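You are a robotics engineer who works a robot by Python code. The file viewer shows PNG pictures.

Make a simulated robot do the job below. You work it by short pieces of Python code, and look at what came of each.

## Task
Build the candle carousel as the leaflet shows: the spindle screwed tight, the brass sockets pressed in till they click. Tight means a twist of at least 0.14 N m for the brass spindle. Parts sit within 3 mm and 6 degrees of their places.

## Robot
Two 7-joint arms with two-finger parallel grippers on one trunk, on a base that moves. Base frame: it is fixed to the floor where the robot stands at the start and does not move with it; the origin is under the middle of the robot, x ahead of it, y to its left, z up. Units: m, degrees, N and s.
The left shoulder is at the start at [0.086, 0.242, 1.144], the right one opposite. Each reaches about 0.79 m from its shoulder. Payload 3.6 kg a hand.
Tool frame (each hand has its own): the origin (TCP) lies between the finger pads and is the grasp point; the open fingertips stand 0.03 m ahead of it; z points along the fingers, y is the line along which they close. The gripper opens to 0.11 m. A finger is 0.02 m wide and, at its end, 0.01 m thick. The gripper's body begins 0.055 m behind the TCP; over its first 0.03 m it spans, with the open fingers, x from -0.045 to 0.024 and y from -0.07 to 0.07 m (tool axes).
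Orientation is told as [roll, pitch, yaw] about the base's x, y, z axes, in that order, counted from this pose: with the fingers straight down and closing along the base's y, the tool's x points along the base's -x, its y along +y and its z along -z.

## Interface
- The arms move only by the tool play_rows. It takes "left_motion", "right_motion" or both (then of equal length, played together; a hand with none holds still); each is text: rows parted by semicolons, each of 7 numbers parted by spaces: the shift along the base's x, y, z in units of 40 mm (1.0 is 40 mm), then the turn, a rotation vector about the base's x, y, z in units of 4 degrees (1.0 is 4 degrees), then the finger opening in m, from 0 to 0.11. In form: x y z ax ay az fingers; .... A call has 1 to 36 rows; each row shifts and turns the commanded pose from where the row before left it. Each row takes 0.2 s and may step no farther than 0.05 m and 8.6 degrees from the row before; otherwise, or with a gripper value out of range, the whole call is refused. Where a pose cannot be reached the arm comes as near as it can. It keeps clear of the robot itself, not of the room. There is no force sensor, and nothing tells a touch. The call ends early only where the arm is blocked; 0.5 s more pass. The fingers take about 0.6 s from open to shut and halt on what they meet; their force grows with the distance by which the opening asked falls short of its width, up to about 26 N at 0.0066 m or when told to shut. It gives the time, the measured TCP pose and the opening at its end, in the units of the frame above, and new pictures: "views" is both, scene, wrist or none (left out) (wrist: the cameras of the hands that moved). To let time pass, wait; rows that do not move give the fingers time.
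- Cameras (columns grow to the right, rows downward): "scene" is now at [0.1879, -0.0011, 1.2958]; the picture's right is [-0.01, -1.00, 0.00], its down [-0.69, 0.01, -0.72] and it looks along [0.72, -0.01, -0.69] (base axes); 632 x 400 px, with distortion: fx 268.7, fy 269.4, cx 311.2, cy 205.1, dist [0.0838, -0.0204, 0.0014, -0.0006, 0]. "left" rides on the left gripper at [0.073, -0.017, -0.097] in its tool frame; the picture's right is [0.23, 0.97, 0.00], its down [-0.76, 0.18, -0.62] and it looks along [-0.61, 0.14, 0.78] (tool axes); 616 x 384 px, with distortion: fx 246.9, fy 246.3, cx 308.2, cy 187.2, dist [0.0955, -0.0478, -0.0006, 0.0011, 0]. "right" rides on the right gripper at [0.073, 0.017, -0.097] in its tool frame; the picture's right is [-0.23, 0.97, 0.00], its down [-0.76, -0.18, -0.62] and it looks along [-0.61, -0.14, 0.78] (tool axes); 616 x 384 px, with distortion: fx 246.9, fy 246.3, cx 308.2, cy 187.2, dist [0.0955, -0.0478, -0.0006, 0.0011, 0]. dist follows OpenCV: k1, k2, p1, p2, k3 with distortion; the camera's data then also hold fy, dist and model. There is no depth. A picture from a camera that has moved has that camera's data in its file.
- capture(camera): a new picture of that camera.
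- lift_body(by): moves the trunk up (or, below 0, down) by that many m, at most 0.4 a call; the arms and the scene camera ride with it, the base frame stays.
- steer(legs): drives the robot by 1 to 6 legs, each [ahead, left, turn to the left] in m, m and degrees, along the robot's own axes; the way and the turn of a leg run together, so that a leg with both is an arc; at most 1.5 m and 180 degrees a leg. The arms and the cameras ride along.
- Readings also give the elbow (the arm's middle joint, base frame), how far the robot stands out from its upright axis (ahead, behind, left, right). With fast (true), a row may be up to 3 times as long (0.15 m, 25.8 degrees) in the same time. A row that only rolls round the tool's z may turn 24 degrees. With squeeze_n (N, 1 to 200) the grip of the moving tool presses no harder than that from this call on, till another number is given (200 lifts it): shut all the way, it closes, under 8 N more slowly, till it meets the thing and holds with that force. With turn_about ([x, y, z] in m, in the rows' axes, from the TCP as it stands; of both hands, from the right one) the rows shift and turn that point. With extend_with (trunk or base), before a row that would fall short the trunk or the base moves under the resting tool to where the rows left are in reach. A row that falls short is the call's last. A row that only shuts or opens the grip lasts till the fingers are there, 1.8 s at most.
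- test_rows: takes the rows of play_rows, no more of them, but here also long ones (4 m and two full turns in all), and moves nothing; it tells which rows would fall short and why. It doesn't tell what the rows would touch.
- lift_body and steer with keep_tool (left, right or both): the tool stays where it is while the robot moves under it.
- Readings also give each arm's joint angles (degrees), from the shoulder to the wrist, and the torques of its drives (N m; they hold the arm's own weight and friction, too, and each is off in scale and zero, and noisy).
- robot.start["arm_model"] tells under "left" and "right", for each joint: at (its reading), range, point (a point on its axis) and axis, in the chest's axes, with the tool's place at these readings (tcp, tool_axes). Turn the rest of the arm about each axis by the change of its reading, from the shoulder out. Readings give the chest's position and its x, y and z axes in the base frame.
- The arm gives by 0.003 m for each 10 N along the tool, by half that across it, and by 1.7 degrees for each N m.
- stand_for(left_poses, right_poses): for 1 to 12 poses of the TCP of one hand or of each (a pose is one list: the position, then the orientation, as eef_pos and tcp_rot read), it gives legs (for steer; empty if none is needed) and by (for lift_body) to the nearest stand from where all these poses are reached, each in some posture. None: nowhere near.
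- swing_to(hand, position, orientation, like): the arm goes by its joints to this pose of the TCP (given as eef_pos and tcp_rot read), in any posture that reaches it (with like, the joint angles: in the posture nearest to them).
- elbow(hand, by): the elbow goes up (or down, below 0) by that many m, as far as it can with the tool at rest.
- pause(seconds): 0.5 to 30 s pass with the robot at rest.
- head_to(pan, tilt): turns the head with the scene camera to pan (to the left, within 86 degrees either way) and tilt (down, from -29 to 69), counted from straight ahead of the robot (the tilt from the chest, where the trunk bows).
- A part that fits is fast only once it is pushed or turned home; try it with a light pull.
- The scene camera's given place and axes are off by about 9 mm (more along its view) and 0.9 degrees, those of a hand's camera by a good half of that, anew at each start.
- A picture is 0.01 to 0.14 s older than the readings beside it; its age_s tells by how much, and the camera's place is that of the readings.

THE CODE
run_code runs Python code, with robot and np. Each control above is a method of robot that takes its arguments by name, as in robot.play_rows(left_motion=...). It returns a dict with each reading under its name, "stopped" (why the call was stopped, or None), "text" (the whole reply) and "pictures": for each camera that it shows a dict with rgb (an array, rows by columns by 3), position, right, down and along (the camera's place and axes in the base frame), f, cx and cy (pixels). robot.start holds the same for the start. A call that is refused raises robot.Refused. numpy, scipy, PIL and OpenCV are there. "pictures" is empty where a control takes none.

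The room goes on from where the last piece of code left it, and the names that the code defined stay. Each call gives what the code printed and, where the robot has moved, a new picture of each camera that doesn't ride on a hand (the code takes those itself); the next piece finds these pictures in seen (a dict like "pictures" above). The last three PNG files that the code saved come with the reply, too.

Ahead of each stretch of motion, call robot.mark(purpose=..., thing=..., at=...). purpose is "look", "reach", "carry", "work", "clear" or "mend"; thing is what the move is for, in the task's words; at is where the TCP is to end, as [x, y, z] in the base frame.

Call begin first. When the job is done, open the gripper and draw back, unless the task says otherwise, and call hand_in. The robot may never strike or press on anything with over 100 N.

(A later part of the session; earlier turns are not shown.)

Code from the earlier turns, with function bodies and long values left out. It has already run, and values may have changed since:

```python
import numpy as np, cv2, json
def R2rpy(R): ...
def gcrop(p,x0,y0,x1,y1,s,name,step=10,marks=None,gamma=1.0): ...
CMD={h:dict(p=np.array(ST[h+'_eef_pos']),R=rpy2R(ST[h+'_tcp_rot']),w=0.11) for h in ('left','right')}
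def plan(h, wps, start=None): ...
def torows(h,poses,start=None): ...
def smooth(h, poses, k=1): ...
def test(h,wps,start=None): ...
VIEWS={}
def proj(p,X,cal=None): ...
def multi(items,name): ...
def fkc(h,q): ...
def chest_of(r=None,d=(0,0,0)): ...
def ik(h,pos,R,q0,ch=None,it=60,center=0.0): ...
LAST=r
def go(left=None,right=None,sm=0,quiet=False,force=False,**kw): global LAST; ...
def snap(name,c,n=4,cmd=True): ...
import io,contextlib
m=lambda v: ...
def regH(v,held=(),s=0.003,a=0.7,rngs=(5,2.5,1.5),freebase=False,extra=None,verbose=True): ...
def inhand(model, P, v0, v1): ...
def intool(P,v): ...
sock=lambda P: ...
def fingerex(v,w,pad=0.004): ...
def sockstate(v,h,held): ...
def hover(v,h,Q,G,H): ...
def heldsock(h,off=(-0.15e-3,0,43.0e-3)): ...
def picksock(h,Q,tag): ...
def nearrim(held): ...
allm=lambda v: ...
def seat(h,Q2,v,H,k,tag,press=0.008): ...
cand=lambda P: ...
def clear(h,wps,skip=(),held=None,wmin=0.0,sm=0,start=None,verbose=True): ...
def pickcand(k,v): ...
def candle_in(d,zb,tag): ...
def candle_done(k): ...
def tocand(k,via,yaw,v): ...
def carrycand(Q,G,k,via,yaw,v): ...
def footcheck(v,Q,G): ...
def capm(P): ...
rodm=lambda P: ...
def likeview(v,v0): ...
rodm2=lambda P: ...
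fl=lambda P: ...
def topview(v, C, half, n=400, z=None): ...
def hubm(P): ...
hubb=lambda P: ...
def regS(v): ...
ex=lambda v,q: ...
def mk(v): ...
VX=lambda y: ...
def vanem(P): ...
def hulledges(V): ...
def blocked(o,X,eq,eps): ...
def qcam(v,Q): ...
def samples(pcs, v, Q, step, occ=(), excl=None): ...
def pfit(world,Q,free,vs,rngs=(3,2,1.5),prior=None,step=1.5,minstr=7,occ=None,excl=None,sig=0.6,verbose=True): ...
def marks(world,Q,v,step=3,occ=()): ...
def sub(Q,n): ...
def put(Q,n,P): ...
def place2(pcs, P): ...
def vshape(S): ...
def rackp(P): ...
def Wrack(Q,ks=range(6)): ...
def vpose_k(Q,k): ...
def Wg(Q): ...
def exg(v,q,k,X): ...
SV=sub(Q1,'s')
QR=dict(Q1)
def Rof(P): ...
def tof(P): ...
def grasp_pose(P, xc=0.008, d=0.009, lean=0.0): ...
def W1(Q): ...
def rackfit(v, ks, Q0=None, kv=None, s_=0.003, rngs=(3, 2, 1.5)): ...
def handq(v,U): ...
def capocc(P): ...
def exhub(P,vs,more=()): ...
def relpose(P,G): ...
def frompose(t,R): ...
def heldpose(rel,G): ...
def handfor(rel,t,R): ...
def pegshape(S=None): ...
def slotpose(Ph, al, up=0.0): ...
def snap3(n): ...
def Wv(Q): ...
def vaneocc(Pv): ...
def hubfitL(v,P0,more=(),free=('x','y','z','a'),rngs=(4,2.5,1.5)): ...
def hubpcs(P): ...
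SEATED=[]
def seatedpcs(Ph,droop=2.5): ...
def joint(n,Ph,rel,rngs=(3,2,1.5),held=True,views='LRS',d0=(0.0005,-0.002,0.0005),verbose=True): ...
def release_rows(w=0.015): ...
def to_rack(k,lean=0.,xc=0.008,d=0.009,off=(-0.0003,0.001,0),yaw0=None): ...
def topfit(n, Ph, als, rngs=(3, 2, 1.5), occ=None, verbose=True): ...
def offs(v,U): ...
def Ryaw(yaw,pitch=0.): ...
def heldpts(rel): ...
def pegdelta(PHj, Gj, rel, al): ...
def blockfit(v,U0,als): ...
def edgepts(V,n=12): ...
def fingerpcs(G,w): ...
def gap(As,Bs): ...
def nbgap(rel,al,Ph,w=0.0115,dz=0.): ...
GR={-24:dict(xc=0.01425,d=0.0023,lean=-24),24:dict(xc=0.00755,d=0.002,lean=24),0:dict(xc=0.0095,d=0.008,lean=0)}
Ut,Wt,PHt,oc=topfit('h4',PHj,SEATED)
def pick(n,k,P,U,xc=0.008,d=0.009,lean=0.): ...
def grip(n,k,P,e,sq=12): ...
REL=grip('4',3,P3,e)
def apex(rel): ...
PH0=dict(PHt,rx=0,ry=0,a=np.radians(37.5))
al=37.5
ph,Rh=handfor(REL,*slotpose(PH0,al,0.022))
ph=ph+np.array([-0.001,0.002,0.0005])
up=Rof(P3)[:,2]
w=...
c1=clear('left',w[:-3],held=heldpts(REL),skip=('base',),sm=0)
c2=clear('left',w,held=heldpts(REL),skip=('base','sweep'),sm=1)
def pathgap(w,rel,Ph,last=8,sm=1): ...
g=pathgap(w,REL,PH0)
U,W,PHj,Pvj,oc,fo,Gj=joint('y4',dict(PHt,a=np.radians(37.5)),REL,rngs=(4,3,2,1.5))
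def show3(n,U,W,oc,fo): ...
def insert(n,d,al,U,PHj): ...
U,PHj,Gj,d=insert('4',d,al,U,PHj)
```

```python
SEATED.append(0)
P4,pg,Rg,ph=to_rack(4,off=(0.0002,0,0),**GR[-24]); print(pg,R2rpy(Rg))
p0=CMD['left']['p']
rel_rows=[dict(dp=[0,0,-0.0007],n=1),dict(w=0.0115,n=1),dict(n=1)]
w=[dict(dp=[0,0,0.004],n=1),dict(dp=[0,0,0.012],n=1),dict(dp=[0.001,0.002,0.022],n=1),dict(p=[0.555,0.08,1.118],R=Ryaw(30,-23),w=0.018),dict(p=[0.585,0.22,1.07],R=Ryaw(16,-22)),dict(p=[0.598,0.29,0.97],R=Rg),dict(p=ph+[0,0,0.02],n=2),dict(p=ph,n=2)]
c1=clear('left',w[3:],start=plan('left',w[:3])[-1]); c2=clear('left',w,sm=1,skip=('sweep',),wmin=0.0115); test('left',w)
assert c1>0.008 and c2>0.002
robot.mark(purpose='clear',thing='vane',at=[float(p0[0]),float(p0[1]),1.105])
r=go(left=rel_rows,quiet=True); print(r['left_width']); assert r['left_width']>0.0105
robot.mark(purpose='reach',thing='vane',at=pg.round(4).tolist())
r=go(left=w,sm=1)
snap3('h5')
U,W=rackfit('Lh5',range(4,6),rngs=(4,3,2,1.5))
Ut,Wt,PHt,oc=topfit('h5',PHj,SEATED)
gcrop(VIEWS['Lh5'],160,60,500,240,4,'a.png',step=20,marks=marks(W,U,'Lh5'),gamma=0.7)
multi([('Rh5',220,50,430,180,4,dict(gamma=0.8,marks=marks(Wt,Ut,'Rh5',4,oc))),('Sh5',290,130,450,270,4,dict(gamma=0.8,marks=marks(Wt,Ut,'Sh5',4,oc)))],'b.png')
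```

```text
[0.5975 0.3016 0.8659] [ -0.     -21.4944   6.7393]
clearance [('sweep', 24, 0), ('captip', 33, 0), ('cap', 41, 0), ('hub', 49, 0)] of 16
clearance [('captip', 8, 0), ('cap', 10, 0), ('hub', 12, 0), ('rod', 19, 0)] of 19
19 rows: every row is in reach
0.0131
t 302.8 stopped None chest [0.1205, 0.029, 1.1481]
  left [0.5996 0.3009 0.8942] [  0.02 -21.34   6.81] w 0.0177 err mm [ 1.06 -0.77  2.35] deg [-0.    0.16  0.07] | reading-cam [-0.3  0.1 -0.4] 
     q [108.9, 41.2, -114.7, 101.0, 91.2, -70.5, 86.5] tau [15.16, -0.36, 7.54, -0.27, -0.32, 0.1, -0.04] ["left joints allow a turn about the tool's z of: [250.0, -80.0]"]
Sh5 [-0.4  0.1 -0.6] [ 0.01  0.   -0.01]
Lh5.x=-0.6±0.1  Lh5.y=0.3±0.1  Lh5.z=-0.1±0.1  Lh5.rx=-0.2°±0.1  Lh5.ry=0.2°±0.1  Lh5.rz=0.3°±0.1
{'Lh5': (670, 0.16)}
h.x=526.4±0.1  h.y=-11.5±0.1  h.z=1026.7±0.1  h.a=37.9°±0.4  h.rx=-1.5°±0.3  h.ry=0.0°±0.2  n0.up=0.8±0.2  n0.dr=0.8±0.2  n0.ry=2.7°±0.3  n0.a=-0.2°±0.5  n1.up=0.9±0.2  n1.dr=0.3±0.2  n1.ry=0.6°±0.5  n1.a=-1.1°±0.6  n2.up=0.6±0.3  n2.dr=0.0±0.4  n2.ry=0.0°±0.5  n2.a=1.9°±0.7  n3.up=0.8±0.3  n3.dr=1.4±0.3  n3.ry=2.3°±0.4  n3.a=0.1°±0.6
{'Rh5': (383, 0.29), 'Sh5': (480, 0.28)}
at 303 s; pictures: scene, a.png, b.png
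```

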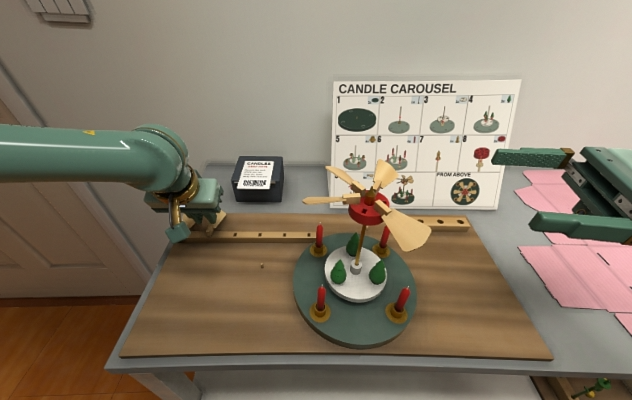

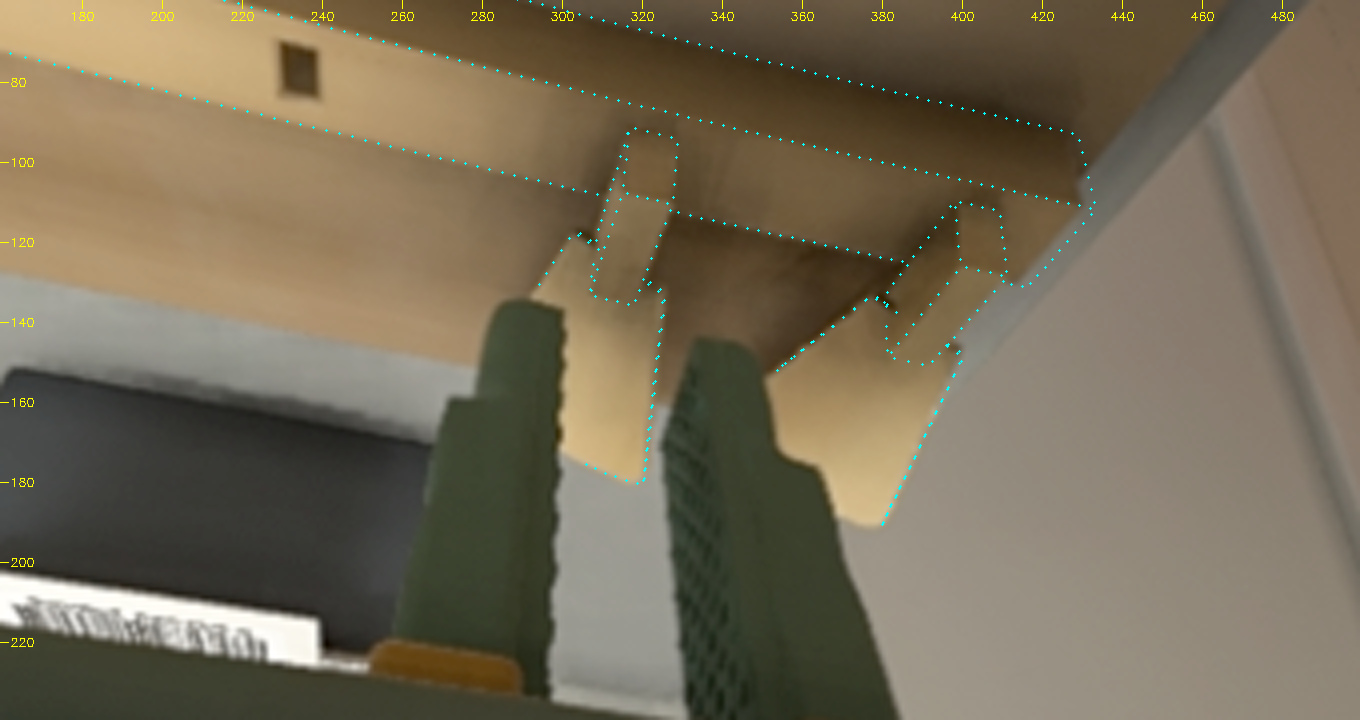

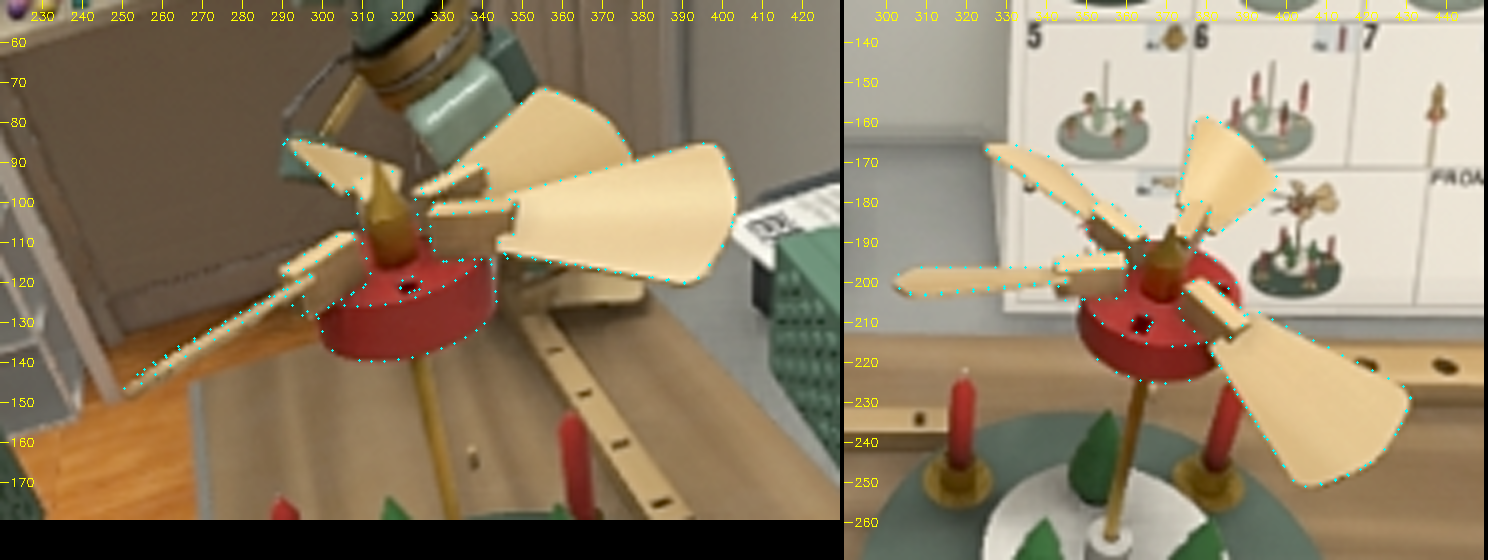

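```python
e=pick('5',4,P4,U,**GR[-24])
assert np.abs(e).max()<0.002
REL=grip('5',4,P4,e+[0,0,-0.0004]); apex(REL)
PH0=dict(PHt,rx=0,ry=0,a=np.radians(37.8)); al=-82.2; print(nbgap(REL,al,PH0))
ph,Rh=handfor(REL,*slotpose(PH0,al,0.022)); ph=ph+np.array([-0.001,0.002,0.0008]); print(ph,R2rpy(Rh))
up=Rof(P4)[:,2]
w=[dict(dp=up*0.008,n=1),dict(dp=up*0.016,n=1),dict(p=[0.60,0.298,0.97],n=2),dict(p=[0.59,0.24,1.09],R=Ryaw(-20,-22),va=8.5),dict(p=[0.555,0.10,1.126],R=Ryaw(-55,-23),va=8.5),dict(p=ph+[0.001,0.001,0.034],R=Rh,va=8.5),dict(p=ph+[0,0,0.014],n=1),dict(p=ph+[0,0,0.003],n=1),dict(p=ph,n=1)]
c1=clear('left',w[:-3],held=heldpts(REL),skip=('base',),sm=0); c2=clear('left',w,held=heldpts(REL),skip=('base','sweep'),sm=1); test('left',w)
g=pathgap(w,REL,PH0); print([float(x) for x in g])
```

```text
Li5.x=-0.2±0.1  Li5.y=0.4±0.1  Li5.z=-0.8±0.1  Li5.rx=-0.2°±0.1  Li5.ry=0.2°±0.1  Li5.rz=0.2°±0.1
{'Li5': (565, 0.15)}
to go, vane axes mm [-0.4 -0.1  0.1]
t 305.6 stopped None chest [0.1202, 0.0289, 1.1481]
  left [0.598  0.3008 0.8692] [ -0.04 -21.69   6.6 ] w 0.007 err mm [ 0.5  -0.38  2.98] deg [-0.02 -0.2  -0.15] | reading-cam [-0.1 -0.8 -0.4] 
     q [105.6, 40.9, -115.0, 100.1, 87.0, -68.1, 86.9] tau [15.46, -0.93, 6.98, 0.1, -0.14, 0.16, 0.04] ["left joints allow a turn about the tool's z of: [260.0, -80.0]"]
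Li5g.x=-0.5±0.1  Li5g.y=0.2±0.1  Li5g.z=0.6±0.1  Li5g.rx=-0.1°±0.1  Li5g.ry=0.0°±0.1  Li5g.rz=0.1°±0.1
{'Li5g': (542, 0.16)}
in hand [0.0121 0.0002 0.0225] [ 0.1  23.96 -0.16]
fingertip corners on the vane, mm [[22.8, 2.7], [4.9, -5.3]]
{'neighbours': np.float64(1.2), 'cap': np.float64(5.6), 'own_blade': np.float64(1.5)}
[ 0.5275 -0.0248  1.0889] [  0.     -23.9566 -82.2   ]
clearance [('captip', 13, 16), ('sweep', 18, 16), ('cap', 27, 16), ('rod', 40, 16)] of 17
clearance [('captip', 5, 17), ('cap', 5, 18), ('hub', 9, 19), ('rod', 11, 19)] of 20
20 rows: every row is in reach
[30.0, 29.3, 26.4, 25.4, 24.1, 11.7, 5.1, 5.1]
at 306 s; pictures: scene, a.png, b.png
```

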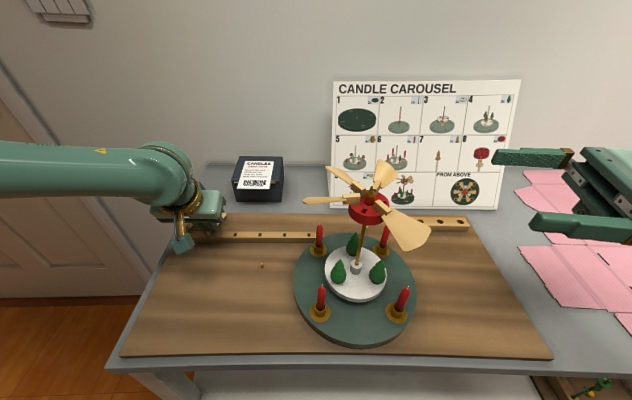

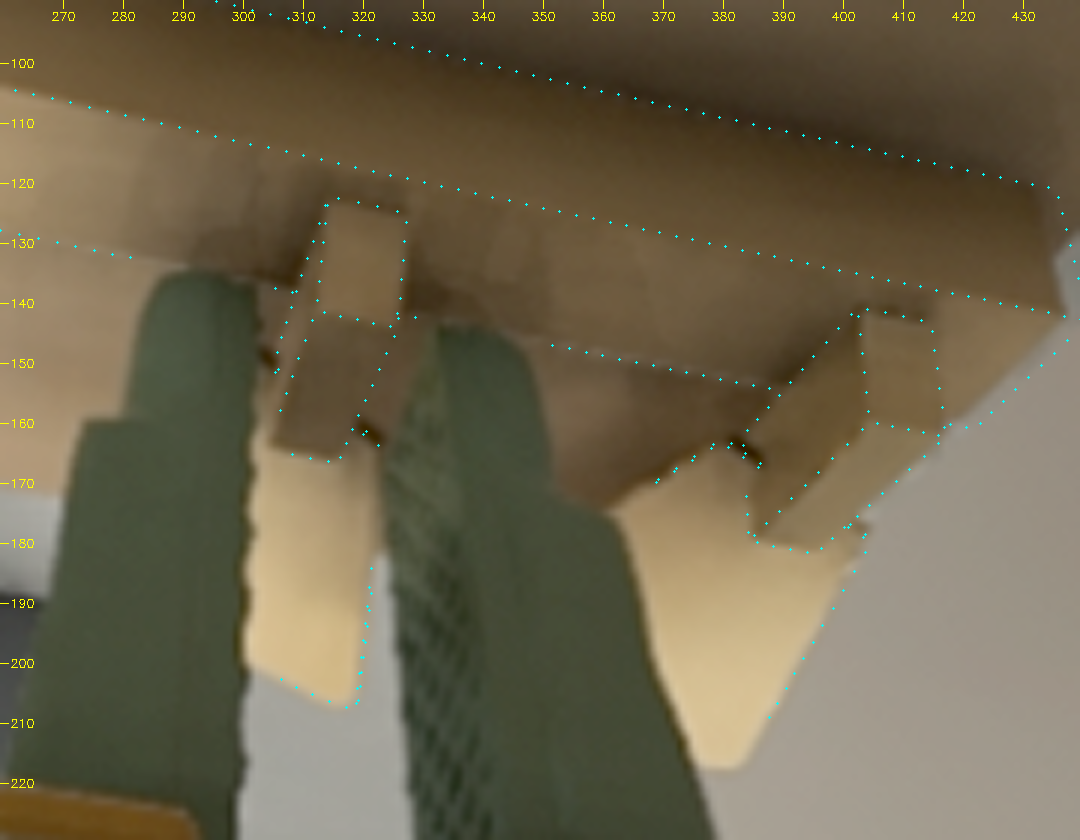

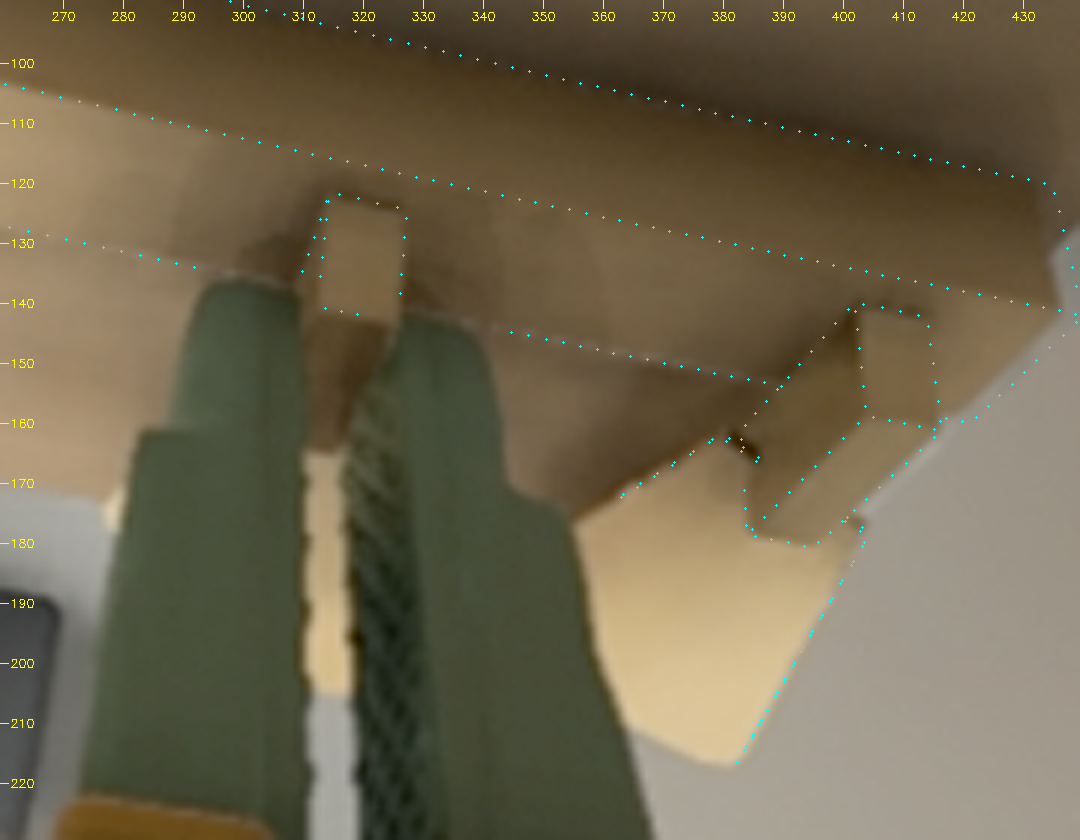

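```python
w=[dict(dp=up*0.008,n=1),dict(dp=up*0.016,n=1),dict(p=[0.60,0.298,0.97],n=2),dict(p=[0.59,0.24,1.09],R=Ryaw(-20,-22),va=8.5),dict(p=[0.555,0.10,1.128],R=Ryaw(-55,-23),va=8.5),dict(p=ph+[0.001,-0.002,0.037],R=Rh,va=8.5),dict(p=ph+[0,-0.003,0.027],n=1),dict(p=ph+[0,-0.001,0.013],n=1),dict(p=ph+[0,0,0.003],n=1),dict(p=ph,n=1)]
c1=clear('left',w[:-4],held=heldpts(REL),skip=('base',),sm=0); c2=clear('left',w,held=heldpts(REL),skip=('base','sweep'),sm=1)
assert c1>0.008 and c2>0.004
robot.mark(purpose='carry',thing='vane',at=(ph-[0,0,0.022]).round(4).tolist())
r=go(left=w,sm=1)
snap3('y5')
U,W,PHj,Pvj,oc,fo,Gj=joint('y5',dict(PHt,a=np.radians(37.8)),REL,rngs=(4,3,2,1.5))
d,dy=pegdelta(PHj,Gj,REL,al)
show3('y5',U,W,oc,fo)
```

```text
clearance [('captip', 15, 16), ('sweep', 21, 16), ('cap', 30, 16), ('rod', 43, 16)] of 17
clearance [('cap', 5, 20), ('captip', 8, 20), ('hub', 9, 20), ('rod', 11, 20)] of 21
t 310.1 stopped None chest [0.1205, 0.0288, 1.1479]
  left [ 0.5289 -0.0258  1.0917] [ -0.21 -24.08 -82.14] w 0.007 err mm [ 1.45 -1.    2.78] deg [-0.14  0.18 -0.03] | reading-cam [-0.9  0.8 -1.3] 
     q [114.5, 7.0, -85.1, 86.0, 132.7, -87.6, 16.8] tau [15.28, 0.72, 7.67, -1.05, 0.08, 0.25, 0.0] ["left joints allow a turn about the tool's z of: [230.0, -180.0]"]
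Sy5 [-0.7  0.2 -0.4] [ 0.    0.   -0.01]
h.x=525.9±0.2  h.y=-11.4±0.2  h.z=1027.3±0.2  h.a=37.8°±0.3  h.rx=-1.6°±0.3  h.ry=-0.4°±0.3  Ly5.x=1.2±0.2  Ly5.y=-1.7±0.2  Ly5.z=0.2±0.2  Ly5.rx=-0.3°±0.2  Ly5.ry=0.1°±0.2  Ly5.rz=-0.3°±0.2  q.ry=0.1°±0.4
{'Ly5': (202, 0.34), 'Ry5': (95, 0.46), 'Sy5': (155, 0.63)}
to the seat mm [ -0.6  -0.1 -21.9] deg [-1.3 -0.4  0.3]
at 310 s; pictures: scene, a.png, b.png
```

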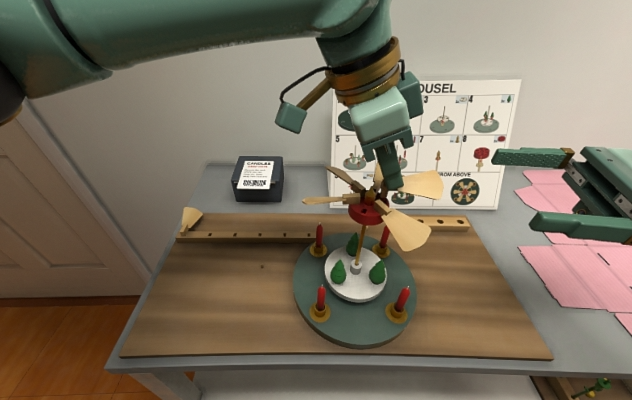

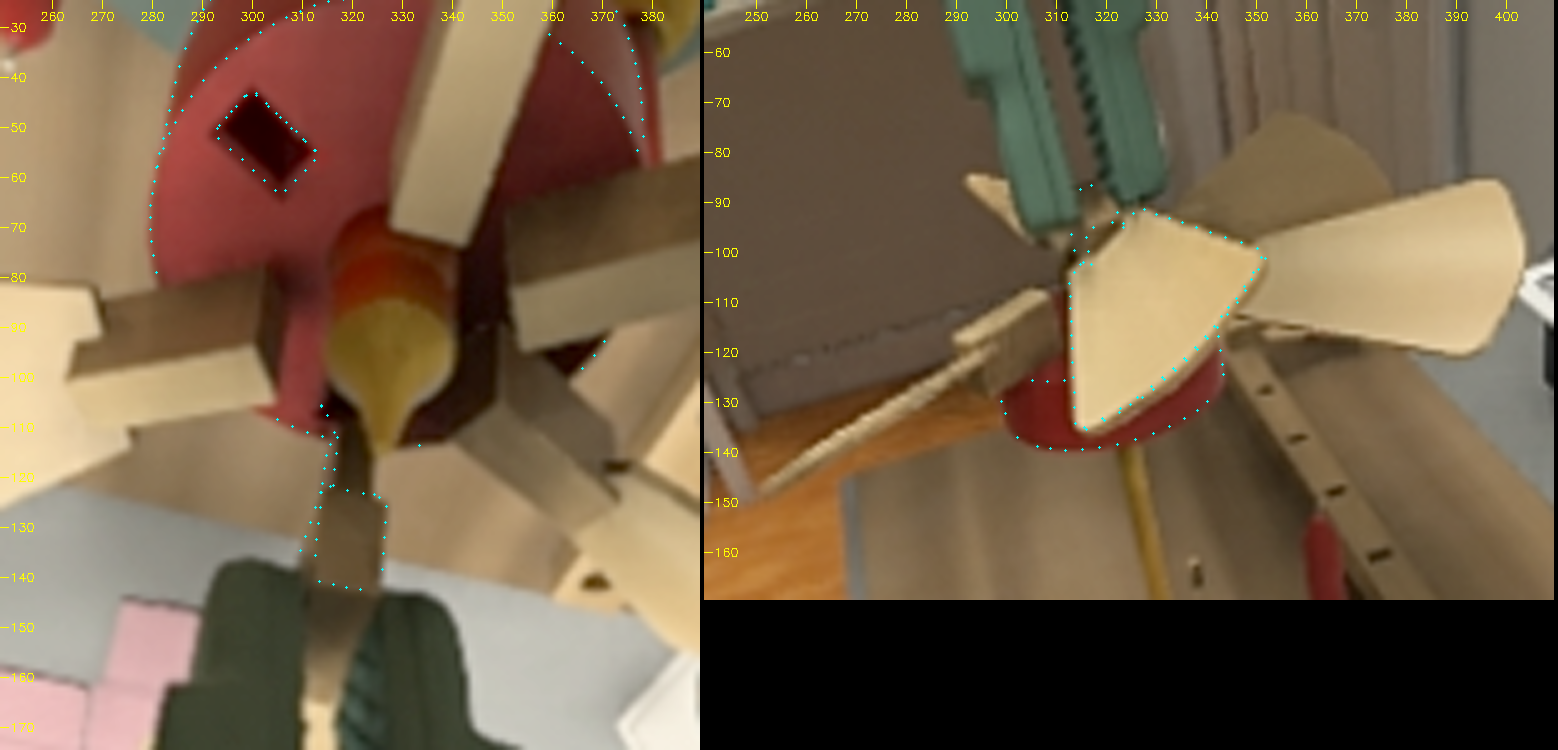

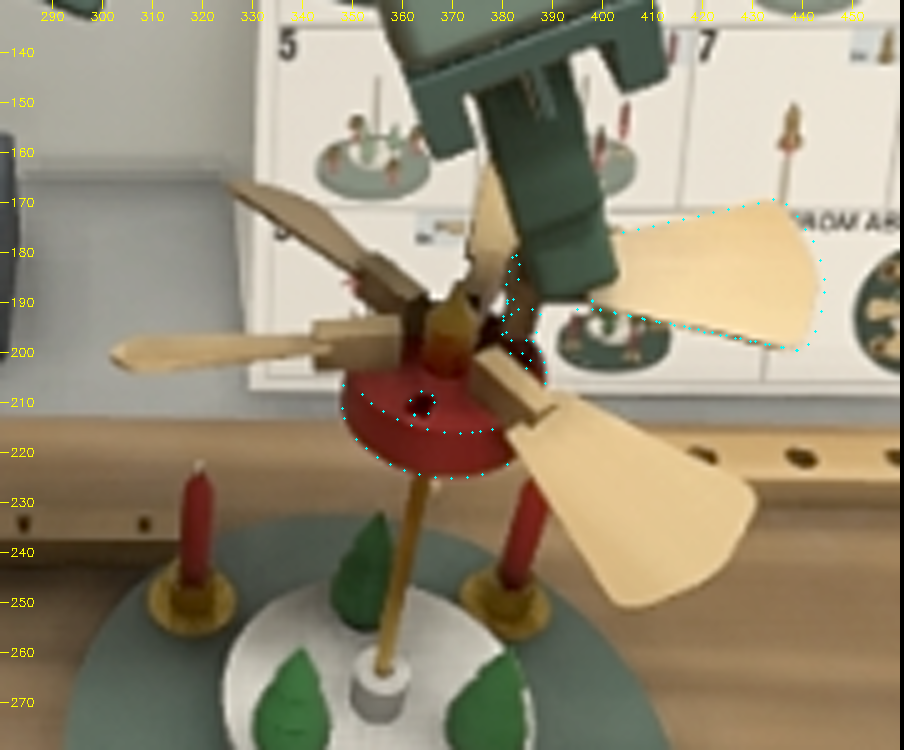

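```python
d2=d.copy(); d2[0]=-0.0004
U,PHj,Gj,d=insert('5',d2,al,U,PHj)
```

```text
t 311.5 stopped None chest [0.1205, 0.0286, 1.1479]
  left [ 0.5263 -0.0256  1.0677] [ -0.21 -24.01 -82.06] w 0.007 err mm [-0.75 -0.45  0.74] deg [-0.08  0.18  0.05] | reading-cam [ 2.2 -1.1  1.9] 
     q [112.1, 7.4, -86.1, 87.7, 129.4, -85.4, 16.7] tau [14.95, 1.88, 7.28, -0.41, -0.02, 0.08, -0.01] ["left joints allow a turn about the tool's z of: [230.0, -190.0]"]
Sz5 [-0.8  0.5 -0. ] [ 0.01  0.   -0.07]
h.x=525.8±0.2  h.y=-10.9±0.2  h.z=1027.9±0.2  h.a=37.7°±0.3  h.rx=-0.3°±0.3  h.ry=0.0°±0.3  Lz5.x=0.9±0.2  Lz5.y=-1.9±0.2  Lz5.z=0.5±0.2  Lz5.rx=-0.1°±0.2  Lz5.ry=0.1°±0.2  Lz5.rz=0.1°±0.2  q.ry=0.0°±0.4
{'Lz5': (185, 0.33), 'Rz5': (70, 0.48), 'Sz5': (136, 0.33)}
to the seat mm [-0.1  1.  -0.2] deg [-0.2 -0.1 -0.2]
finger gap to neighbours, shut and open 2.4 1.9
at 312 s; pictures: scene, a.png, b.png
```

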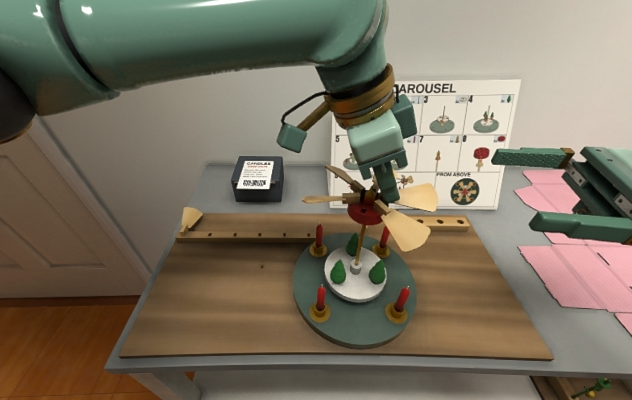

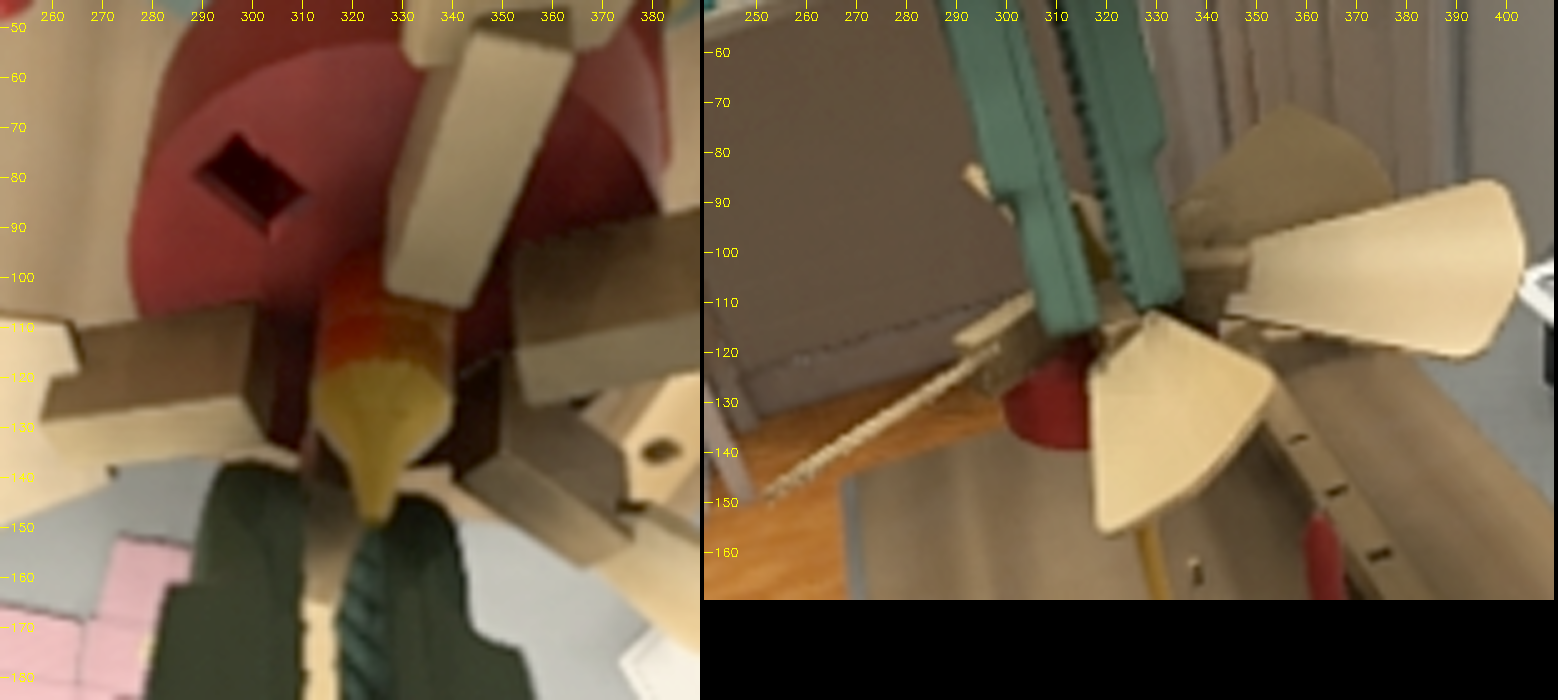

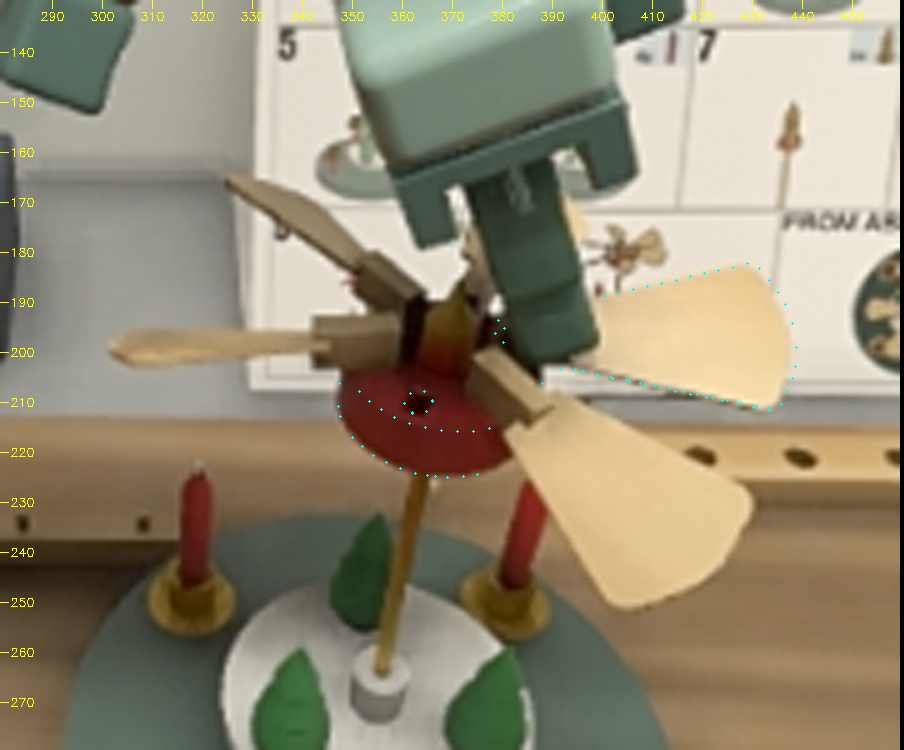

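```python
P5,pg,Rg,ph=to_rack(5,off=(0.0002,-0.0003,-0.0003),**GR[24]); print(pg,R2rpy(Rg))
p0=CMD['left']['p']
rel_rows=[dict(dp=[0,0,-0.0007],n=1),dict(w=0.0115,n=1),dict(n=1)]
w=[dict(dp=[0,0,0.004],n=1),dict(dp=[0,-0.001,0.012],n=1),dict(dp=[0,-0.002,0.022],n=1),dict(dp=[0.001,0.006,0.012],n=1),dict(p=[0.545,0.09,1.118],R=Ryaw(-55,-15),w=0.018,va=8.5),dict(p=[0.58,0.24,1.05],R=Ryaw(-22,3),va=8.5),dict(p=[0.603,0.34,0.955],R=Ryaw(3,22),va=8.5),dict(p=ph+[0,0,0.02],R=Rg,n=2),dict(p=ph,n=2)]
c1=clear('left',w[4:],start=plan('left',w[:4])[-1]); c2=clear('left',w,sm=1,skip=('sweep',),wmin=0.0115); test('left',w+[dict(p=pg,n=2)])
# and on from there to the last slot
Pz=dict(x=0,y=0,z=0,a=0); relp=relpose(Pz,grasp_pose(Pz,**GR[24])); ph6,Rh6=handfor(relp,*slotpose(PH0,157.8,0.022))
def carry6(ph6,Rh6,up): return [dict(dp=up*0.008,n=1),dict(dp=up*0.016,n=1),dict(p=[0.60,0.345,0.96],R=Ryaw(-5,22),n=2),dict(p=[0.565,0.27,1.06],R=Ryaw(-70,14),n=5),dict(p=[0.52,0.14,1.12],R=Ryaw(-140,16),n=5),dict(p=ph6+[-0.002,0.002,0.036],R=Rh6,n=5),dict(p=ph6+[-0.002,0.001,0.026],n=1),dict(p=ph6+[-0.001,0,0.013],n=1),dict(p=ph6+[0,0,0.003],n=1),dict(p=ph6,n=1)]
full=plan('left',w+[dict(p=pg,n=2)]+carry6(ph6,Rh6,Rof(P5)[:,2])+[dict(dp=[0,0,-0.022],n=1)]); sel=full[1::2]+full[-1:]
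print(len(sel),robot.test_rows(left_motion=torows('left',sel))['text'])
q=np.array(LAST['left_joint angles']); c,Cc=chest_of()
for ps in full[::4]:
    q,e_=ik('left',ps['p'],ps['R'],q,center=1.0,it=25); J=fkc('left',q)[2]; print(q.round(),(c+Cc@J[3][0]).round(2),(c+Cc@J[5][0]).round(2))
```

```text
[0.6078 0.3571 0.8651] [ 0.     26.5056  6.7393]
clearance [('captip', 28, 0), ('sweep', 28, 4), ('cap', 43, 0), ('rod', 56, 0)] of 17
clearance [('captip', 6, 0), ('cap', 8, 0), ('hub', 12, 0), ('rod', 16, 0)] of 21
23 rows: every row is in reach
24 every row is in reach
[112.   8. -85.  88. 129. -87.  18.] [0.41 0.32 1.21] [0.52 0.05 1.24]
[118.  11. -84.  87. 136. -93.  25.] [0.4  0.33 1.24] [0.52 0.07 1.29]
[ 124.   22.  -94.   92.  140. -100.   45.] [0.38 0.39 1.26] [0.53 0.15 1.29]
[ 122.   28. -106.   83.  146. -110.   59.] [0.37 0.42 1.24] [0.59 0.24 1.24]
[ 109.   23. -113.   50.  160. -125.   64.] [0.39 0.4  1.17] [0.67 0.34 1.13]
[  96.   15. -107.   28.  157. -131.   59.] [0.41 0.36 1.11] [0.69 0.37 1.06]
[  95.   16. -102.   28.  153. -133.   61.] [0.41 0.36 1.11] [0.69 0.37 1.06]
[ 109.   27.  -99.   68.  152. -136.   54.] [0.38 0.42 1.18] [0.64 0.29 1.18]
[ 114.   27.  -89.   89.  150. -141.   26.] [0.38 0.42 1.21] [0.56 0.2  1.26]
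[ 114.   17.  -77.   99.  149. -146.   -8.] [0.4  0.37 1.22] [0.48 0.11 1.3 ]
[ 101.    3.  -61.  103.  134. -149.  -44.] [0.42 0.3  1.16] [0.43 0.04 1.3 ]
[  93.   -1.  -60.  105.  123. -146.  -58.] [0.42 0.28 1.12] [0.42 0.03 1.26]
at 312 s; pictures: scene
```

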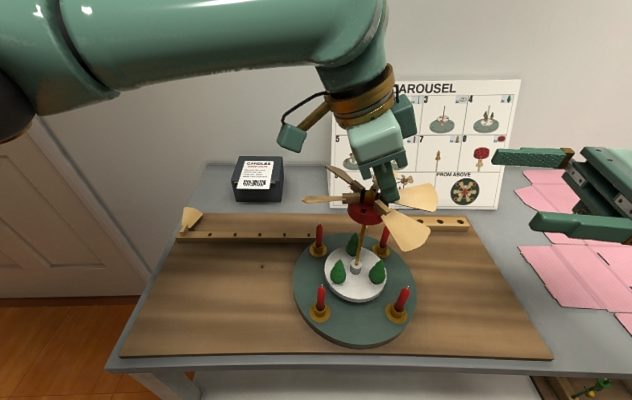

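```python
SEATED.append(-120)
assert c1>0.008 and c2>0.002
robot.mark(purpose='clear',thing='vane',at=[float(p0[0]),float(p0[1]),1.105])
r=go(left=rel_rows,quiet=True); print(r['left_width']); assert r['left_width']>0.0105
robot.mark(purpose='reach',thing='vane',at=pg.round(4).tolist())
r=go(left=w,sm=1)
snap3('h6'); QR['r.L']=0.3035
U,W=rackfit('Lh6',range(5,6),rngs=(4,3,2,1.5))
Ut,Wt,PHt,oc=topfit('h6',dict(PHt,rx=0,ry=0),SEATED)
gcrop(VIEWS['Lh6'],100,80,440,250,4,'a.png',step=20,marks=marks(W,U,'Lh6'),gamma=0.7)
multi([('Rh6',220,50,430,180,4,dict(gamma=0.8,marks=marks(Wt,Ut,'Rh6',4,oc))),('Sh6',290,130,450,270,4,dict(gamma=0.8,marks=marks(Wt,Ut,'Sh6',4,oc)))],'b.png')
```

```text
0.0119
t 317.0 stopped None chest [0.1211, 0.0283, 1.1462]
  left [0.6109 0.3568 0.893 ] [-0.11 26.66  6.81] w 0.0179 err mm [ 1.93 -0.48  1.91] deg [-0.12  0.14  0.13] | reading-cam [-0.6 -2.3  1.1] 
     q [94.7, 15.6, -97.2, 27.6, 151.9, -136.1, 63.5] tau [19.76, 0.55, 3.09, -0.25, 0.16, -0.11, 0.07] ["left joints allow a turn about the tool's z of: [250.0, -110.0]"]
Sh6 [-1.1  0.4 -0.1] [ 0.01 -0.02 -0.06]
Lh6.x=0.3±0.3  Lh6.y=0.1±0.3  Lh6.z=3.3±0.7  Lh6.rx=0.1°±0.2  Lh6.ry=0.3°±0.3  Lh6.rz=0.4°±0.0
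{'Lh6': (354, 0.13)}
h.x=526.4±0.1  h.y=-11.1±0.2  h.z=1026.7±0.2  h.a=38.0°±0.4  h.rx=-0.1°±0.3  h.ry=1.0°±0.3  n0.up=1.2±0.3  n0.dr=1.3±0.2  n0.ry=2.3°±0.4  n0.a=-0.3°±0.5  n1.up=0.9±0.2  n1.dr=0.4±0.3  n1.ry=1.2°±0.6  n1.a=-1.0°±0.6  n2.up=0.8±0.3  n2.dr=0.2±0.4  n2.ry=0.6°±0.5  n2.a=1.4°±0.7  n3.up=1.0±0.3  n3.dr=1.6±0.3  n3.ry=2.1°±0.4  n3.a=-0.5°±0.6  n4.up=1.6±0.3  n4.dr=1.0±0.2  n4.ry=2.4°±0.4  n4.a=-0.5°±0.5
{'Rh6': (386, 0.36), 'Sh6': (580, 0.33)}
at 317 s; pictures: scene, a.png, b.png
```

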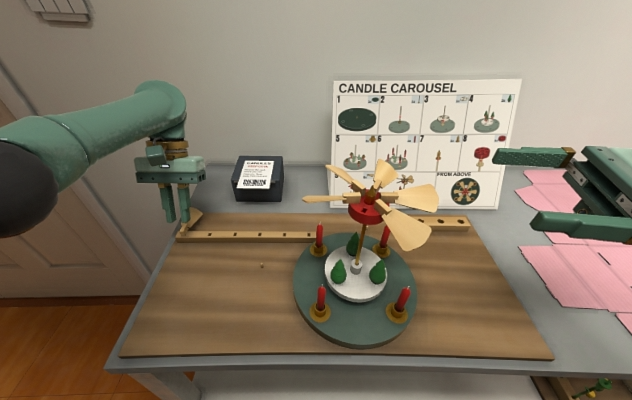

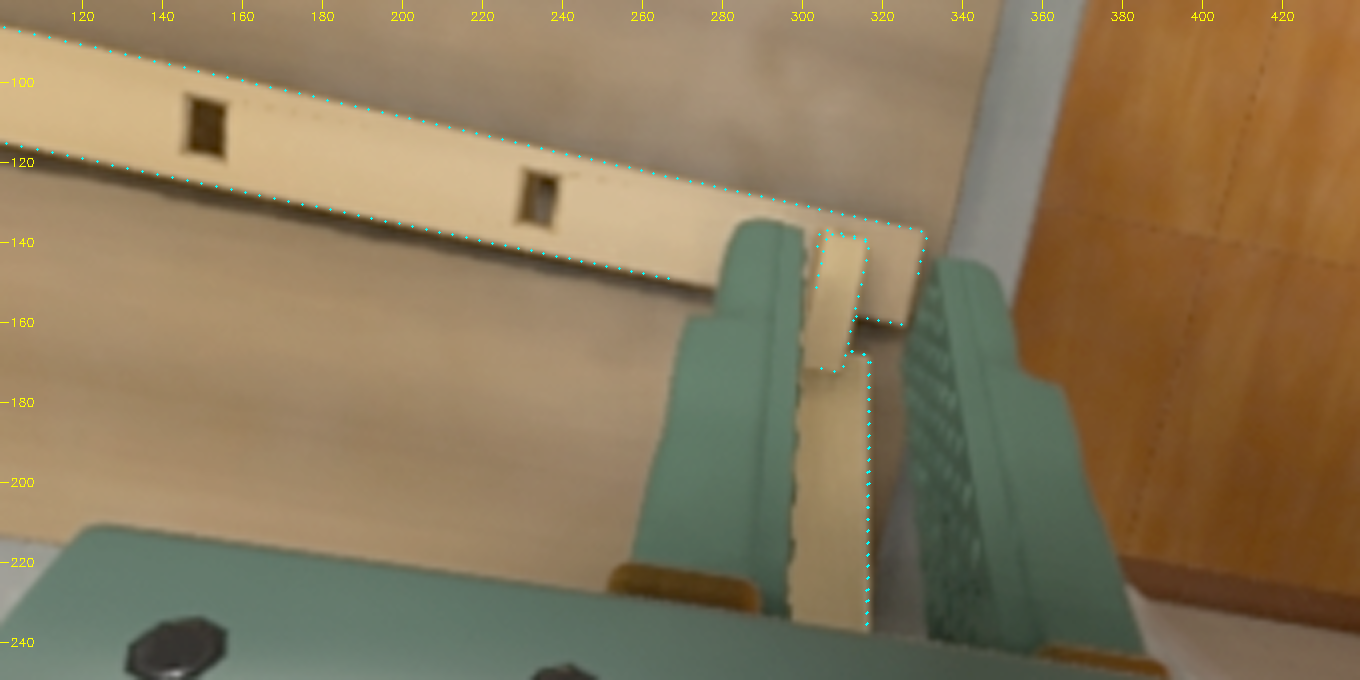

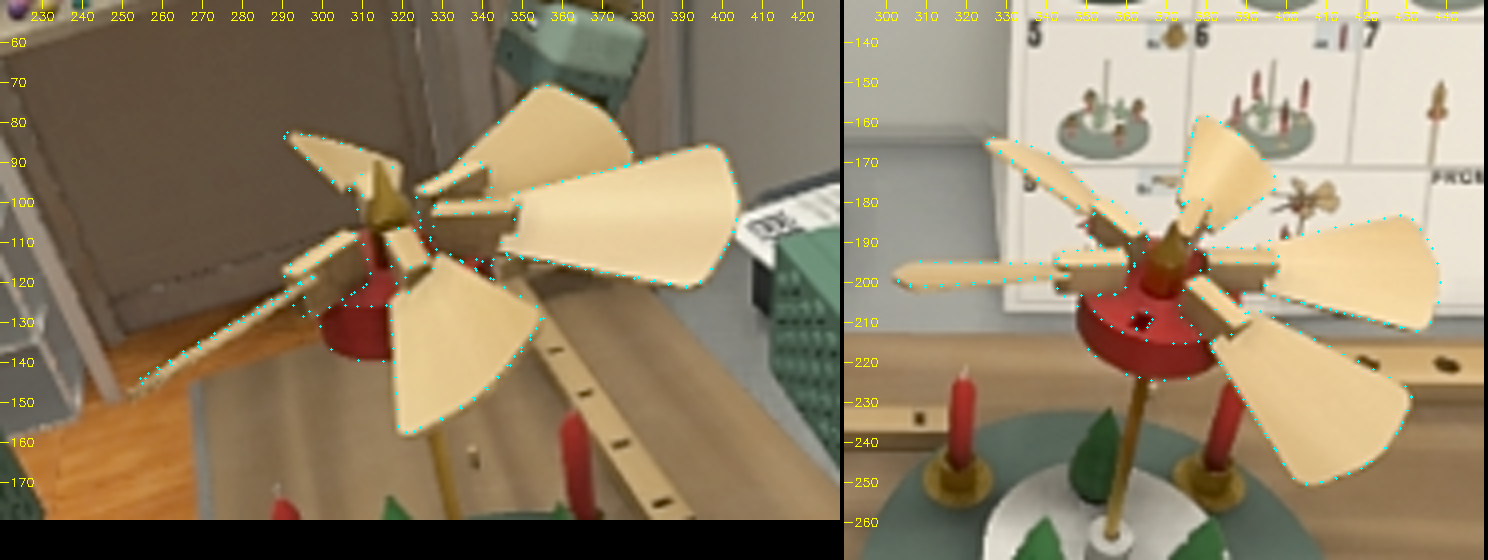

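```python
def rslots(Q,ks):
    return place2([np.array([[Q['o.x']+sx*Q['o.l'],Q['g.y0']+Q['o.y']+Q['g.dy']*k+sy*Q['o.w'],z] for sx in(-1,1) for sy in(-1,1) for z in(0.00002,0.00015)]) for k in ks],sub(Q,'r'))
put(QR,'o',dict(x=0.009,y=0.,l=0.0047,w=0.0032))
# calibrate the slots on views that were well registered
out=[]
for v,k in(('Lh3',2),('Lh4',3),('Li4',3),('Lh5',4),('Li5',4)):
    with contextlib.redirect_stdout(io.StringIO()): Uv,_=rackfit(v,range(k,6),rngs=(3,1.5))
    put(Uv,'o',sub(QR,'o')); Uv,_=pfit(lambda Q:rslots(Q,range(k)),Uv,['o.x','o.y','o.l','o.w'],[v],rngs=(2,1.5),step=1.0); out.append([Uv['o.'+c] for c in 'xylw'])
put(QR,'o',dict(zip('xylw',np.mean(out,0))))
def rackfit(v,ks,Q0=None,kv=None,s_=0.003,rngs=(3,2,1.5)):
    ks=list(ks); U={k:x for k,x in QR.items() if k.split('.')[0] in('s','r','g','o')}; pri={}; fr=[]
    for c in('x','y','z','rx','ry','rz'): U[f'{v}.{c}']=0.; pri[f'{v}.{c}']=(0,s_ if len(c)==1 else np.radians(0.2)); fr.append(f'{v}.{c}')
    sh=vshape(sub(U,'s')); fixed=rackp(sub(U,'r'))+sum([place2(sh,vpose_k(U,k)) for k in ks],[])+rslots(U,range(ks[0] if ks else 5))
    W=lambda Q:fixed
    U,M=pfit(W,U,fr,[v],rngs=rngs,prior=pri,step=1.2,excl=lambda v,q,k,X:k==0 and X[2]<U['r.z']-0.001); return U,W
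U,W=rackfit('Lh6',range(5,6),rngs=(4,3,2,1.5))
gcrop(VIEWS['Lh6'],0,50,400,250,3.6,'a.png',step=20,marks=marks(W,U,'Lh6',2),gamma=0.7)
```

```text
o.x=8.7±0.1  o.y=-0.5±0.1  o.l=4.5±0.1  o.w=2.9±0.1
{'Lh3': (128, 0.25)}
o.x=8.4±0.1  o.y=0.3±0.1  o.l=4.3±0.1  o.w=3.1±0.1
{'Lh4': (183, 0.32)}
o.x=8.3±0.1  o.y=0.5±0.1  o.l=4.2±0.1  o.w=2.7±0.1
{'Li4': (174, 0.21)}
o.x=8.5±0.1  o.y=0.0±0.0  o.l=4.3±0.1  o.w=2.7±0.0
{'Lh5': (193, 0.16)}
o.x=8.2±0.1  o.y=0.6±0.1  o.l=4.2±0.1  o.w=2.7±0.1
{'Li5': (172, 0.2)}
Lh6.x=0.3±0.2  Lh6.y=0.6±0.2  Lh6.z=0.8±0.3  Lh6.rx=0.0°±0.1  Lh6.ry=0.4°±0.2  Lh6.rz=0.4°±0.0
{'Lh6': (715, 0.29)}
at 317 s; pictures: a.png
```

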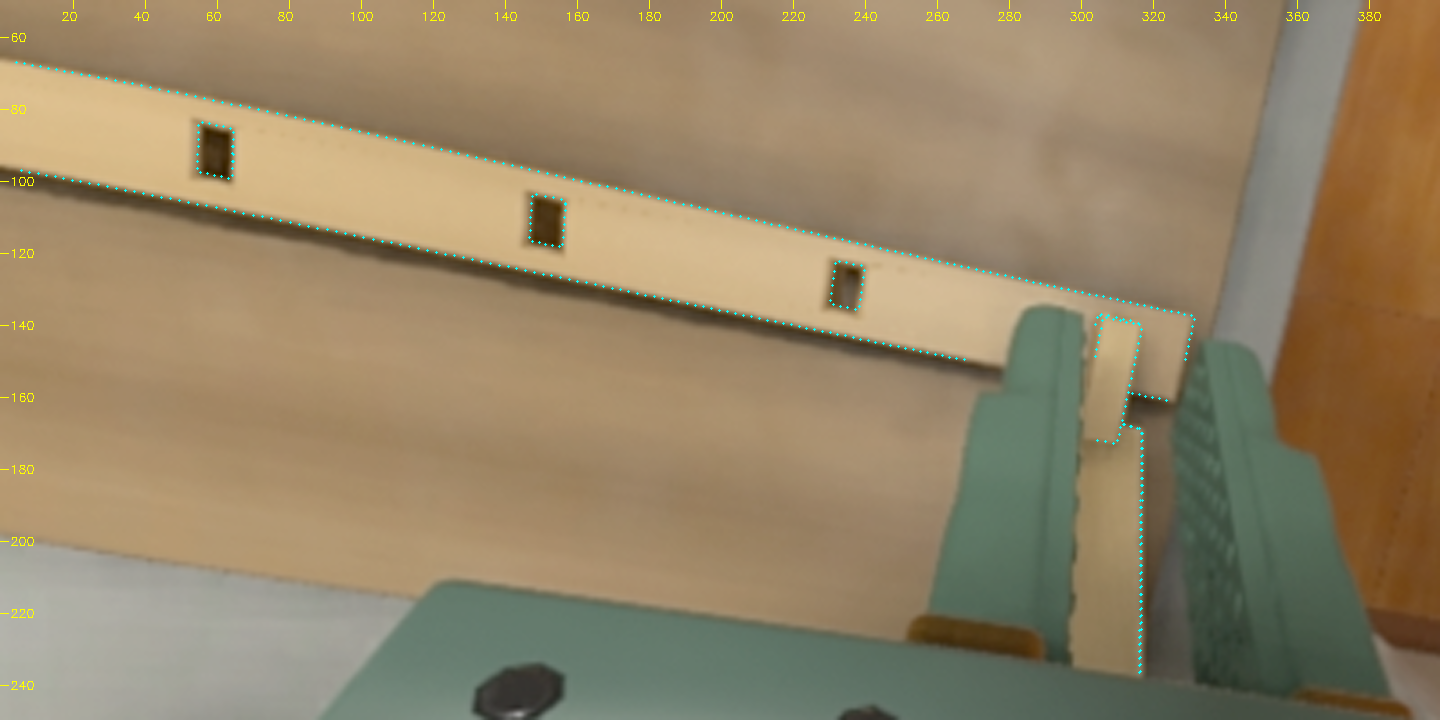

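```python
e=pick('6',5,P5,U,**GR[24])
snap('Si6','scene',4); regS('Si6'); t,R=handq('Li6',rackfit('Li6',range(5,6))[0])
fp=fingerpcs((t,R),0.016)
multi([('Si6',160,185,215,245,14,dict(marks=proj(VIEWS['Si6'],np.r_[edgepts(fp[0],5),edgepts(fp[2],5),edgepts(place2(vshape(SV),P5)[0],5)]),gamma=0.7))],'b.png')
```

```text
Li6.x=0.5±0.1  Li6.y=0.9±0.1  Li6.z=1.0±0.2  Li6.rx=0.1°±0.1  Li6.ry=0.2°±0.2  Li6.rz=0.4°±0.0
{'Li6': (735, 0.32)}
to go, vane axes mm [-0.2 -0.3 -0.7]
Si6 [-1.   0.4 -0.1] [ 0.01 -0.02 -0.03]
Li6.x=0.5±0.1  Li6.y=0.9±0.1  Li6.z=1.0±0.2  Li6.rx=0.1°±0.1  Li6.ry=0.2°±0.2  Li6.rz=0.4°±0.0
{'Li6': (735, 0.32)}
at 318 s; pictures: scene, a.png, b.png
```

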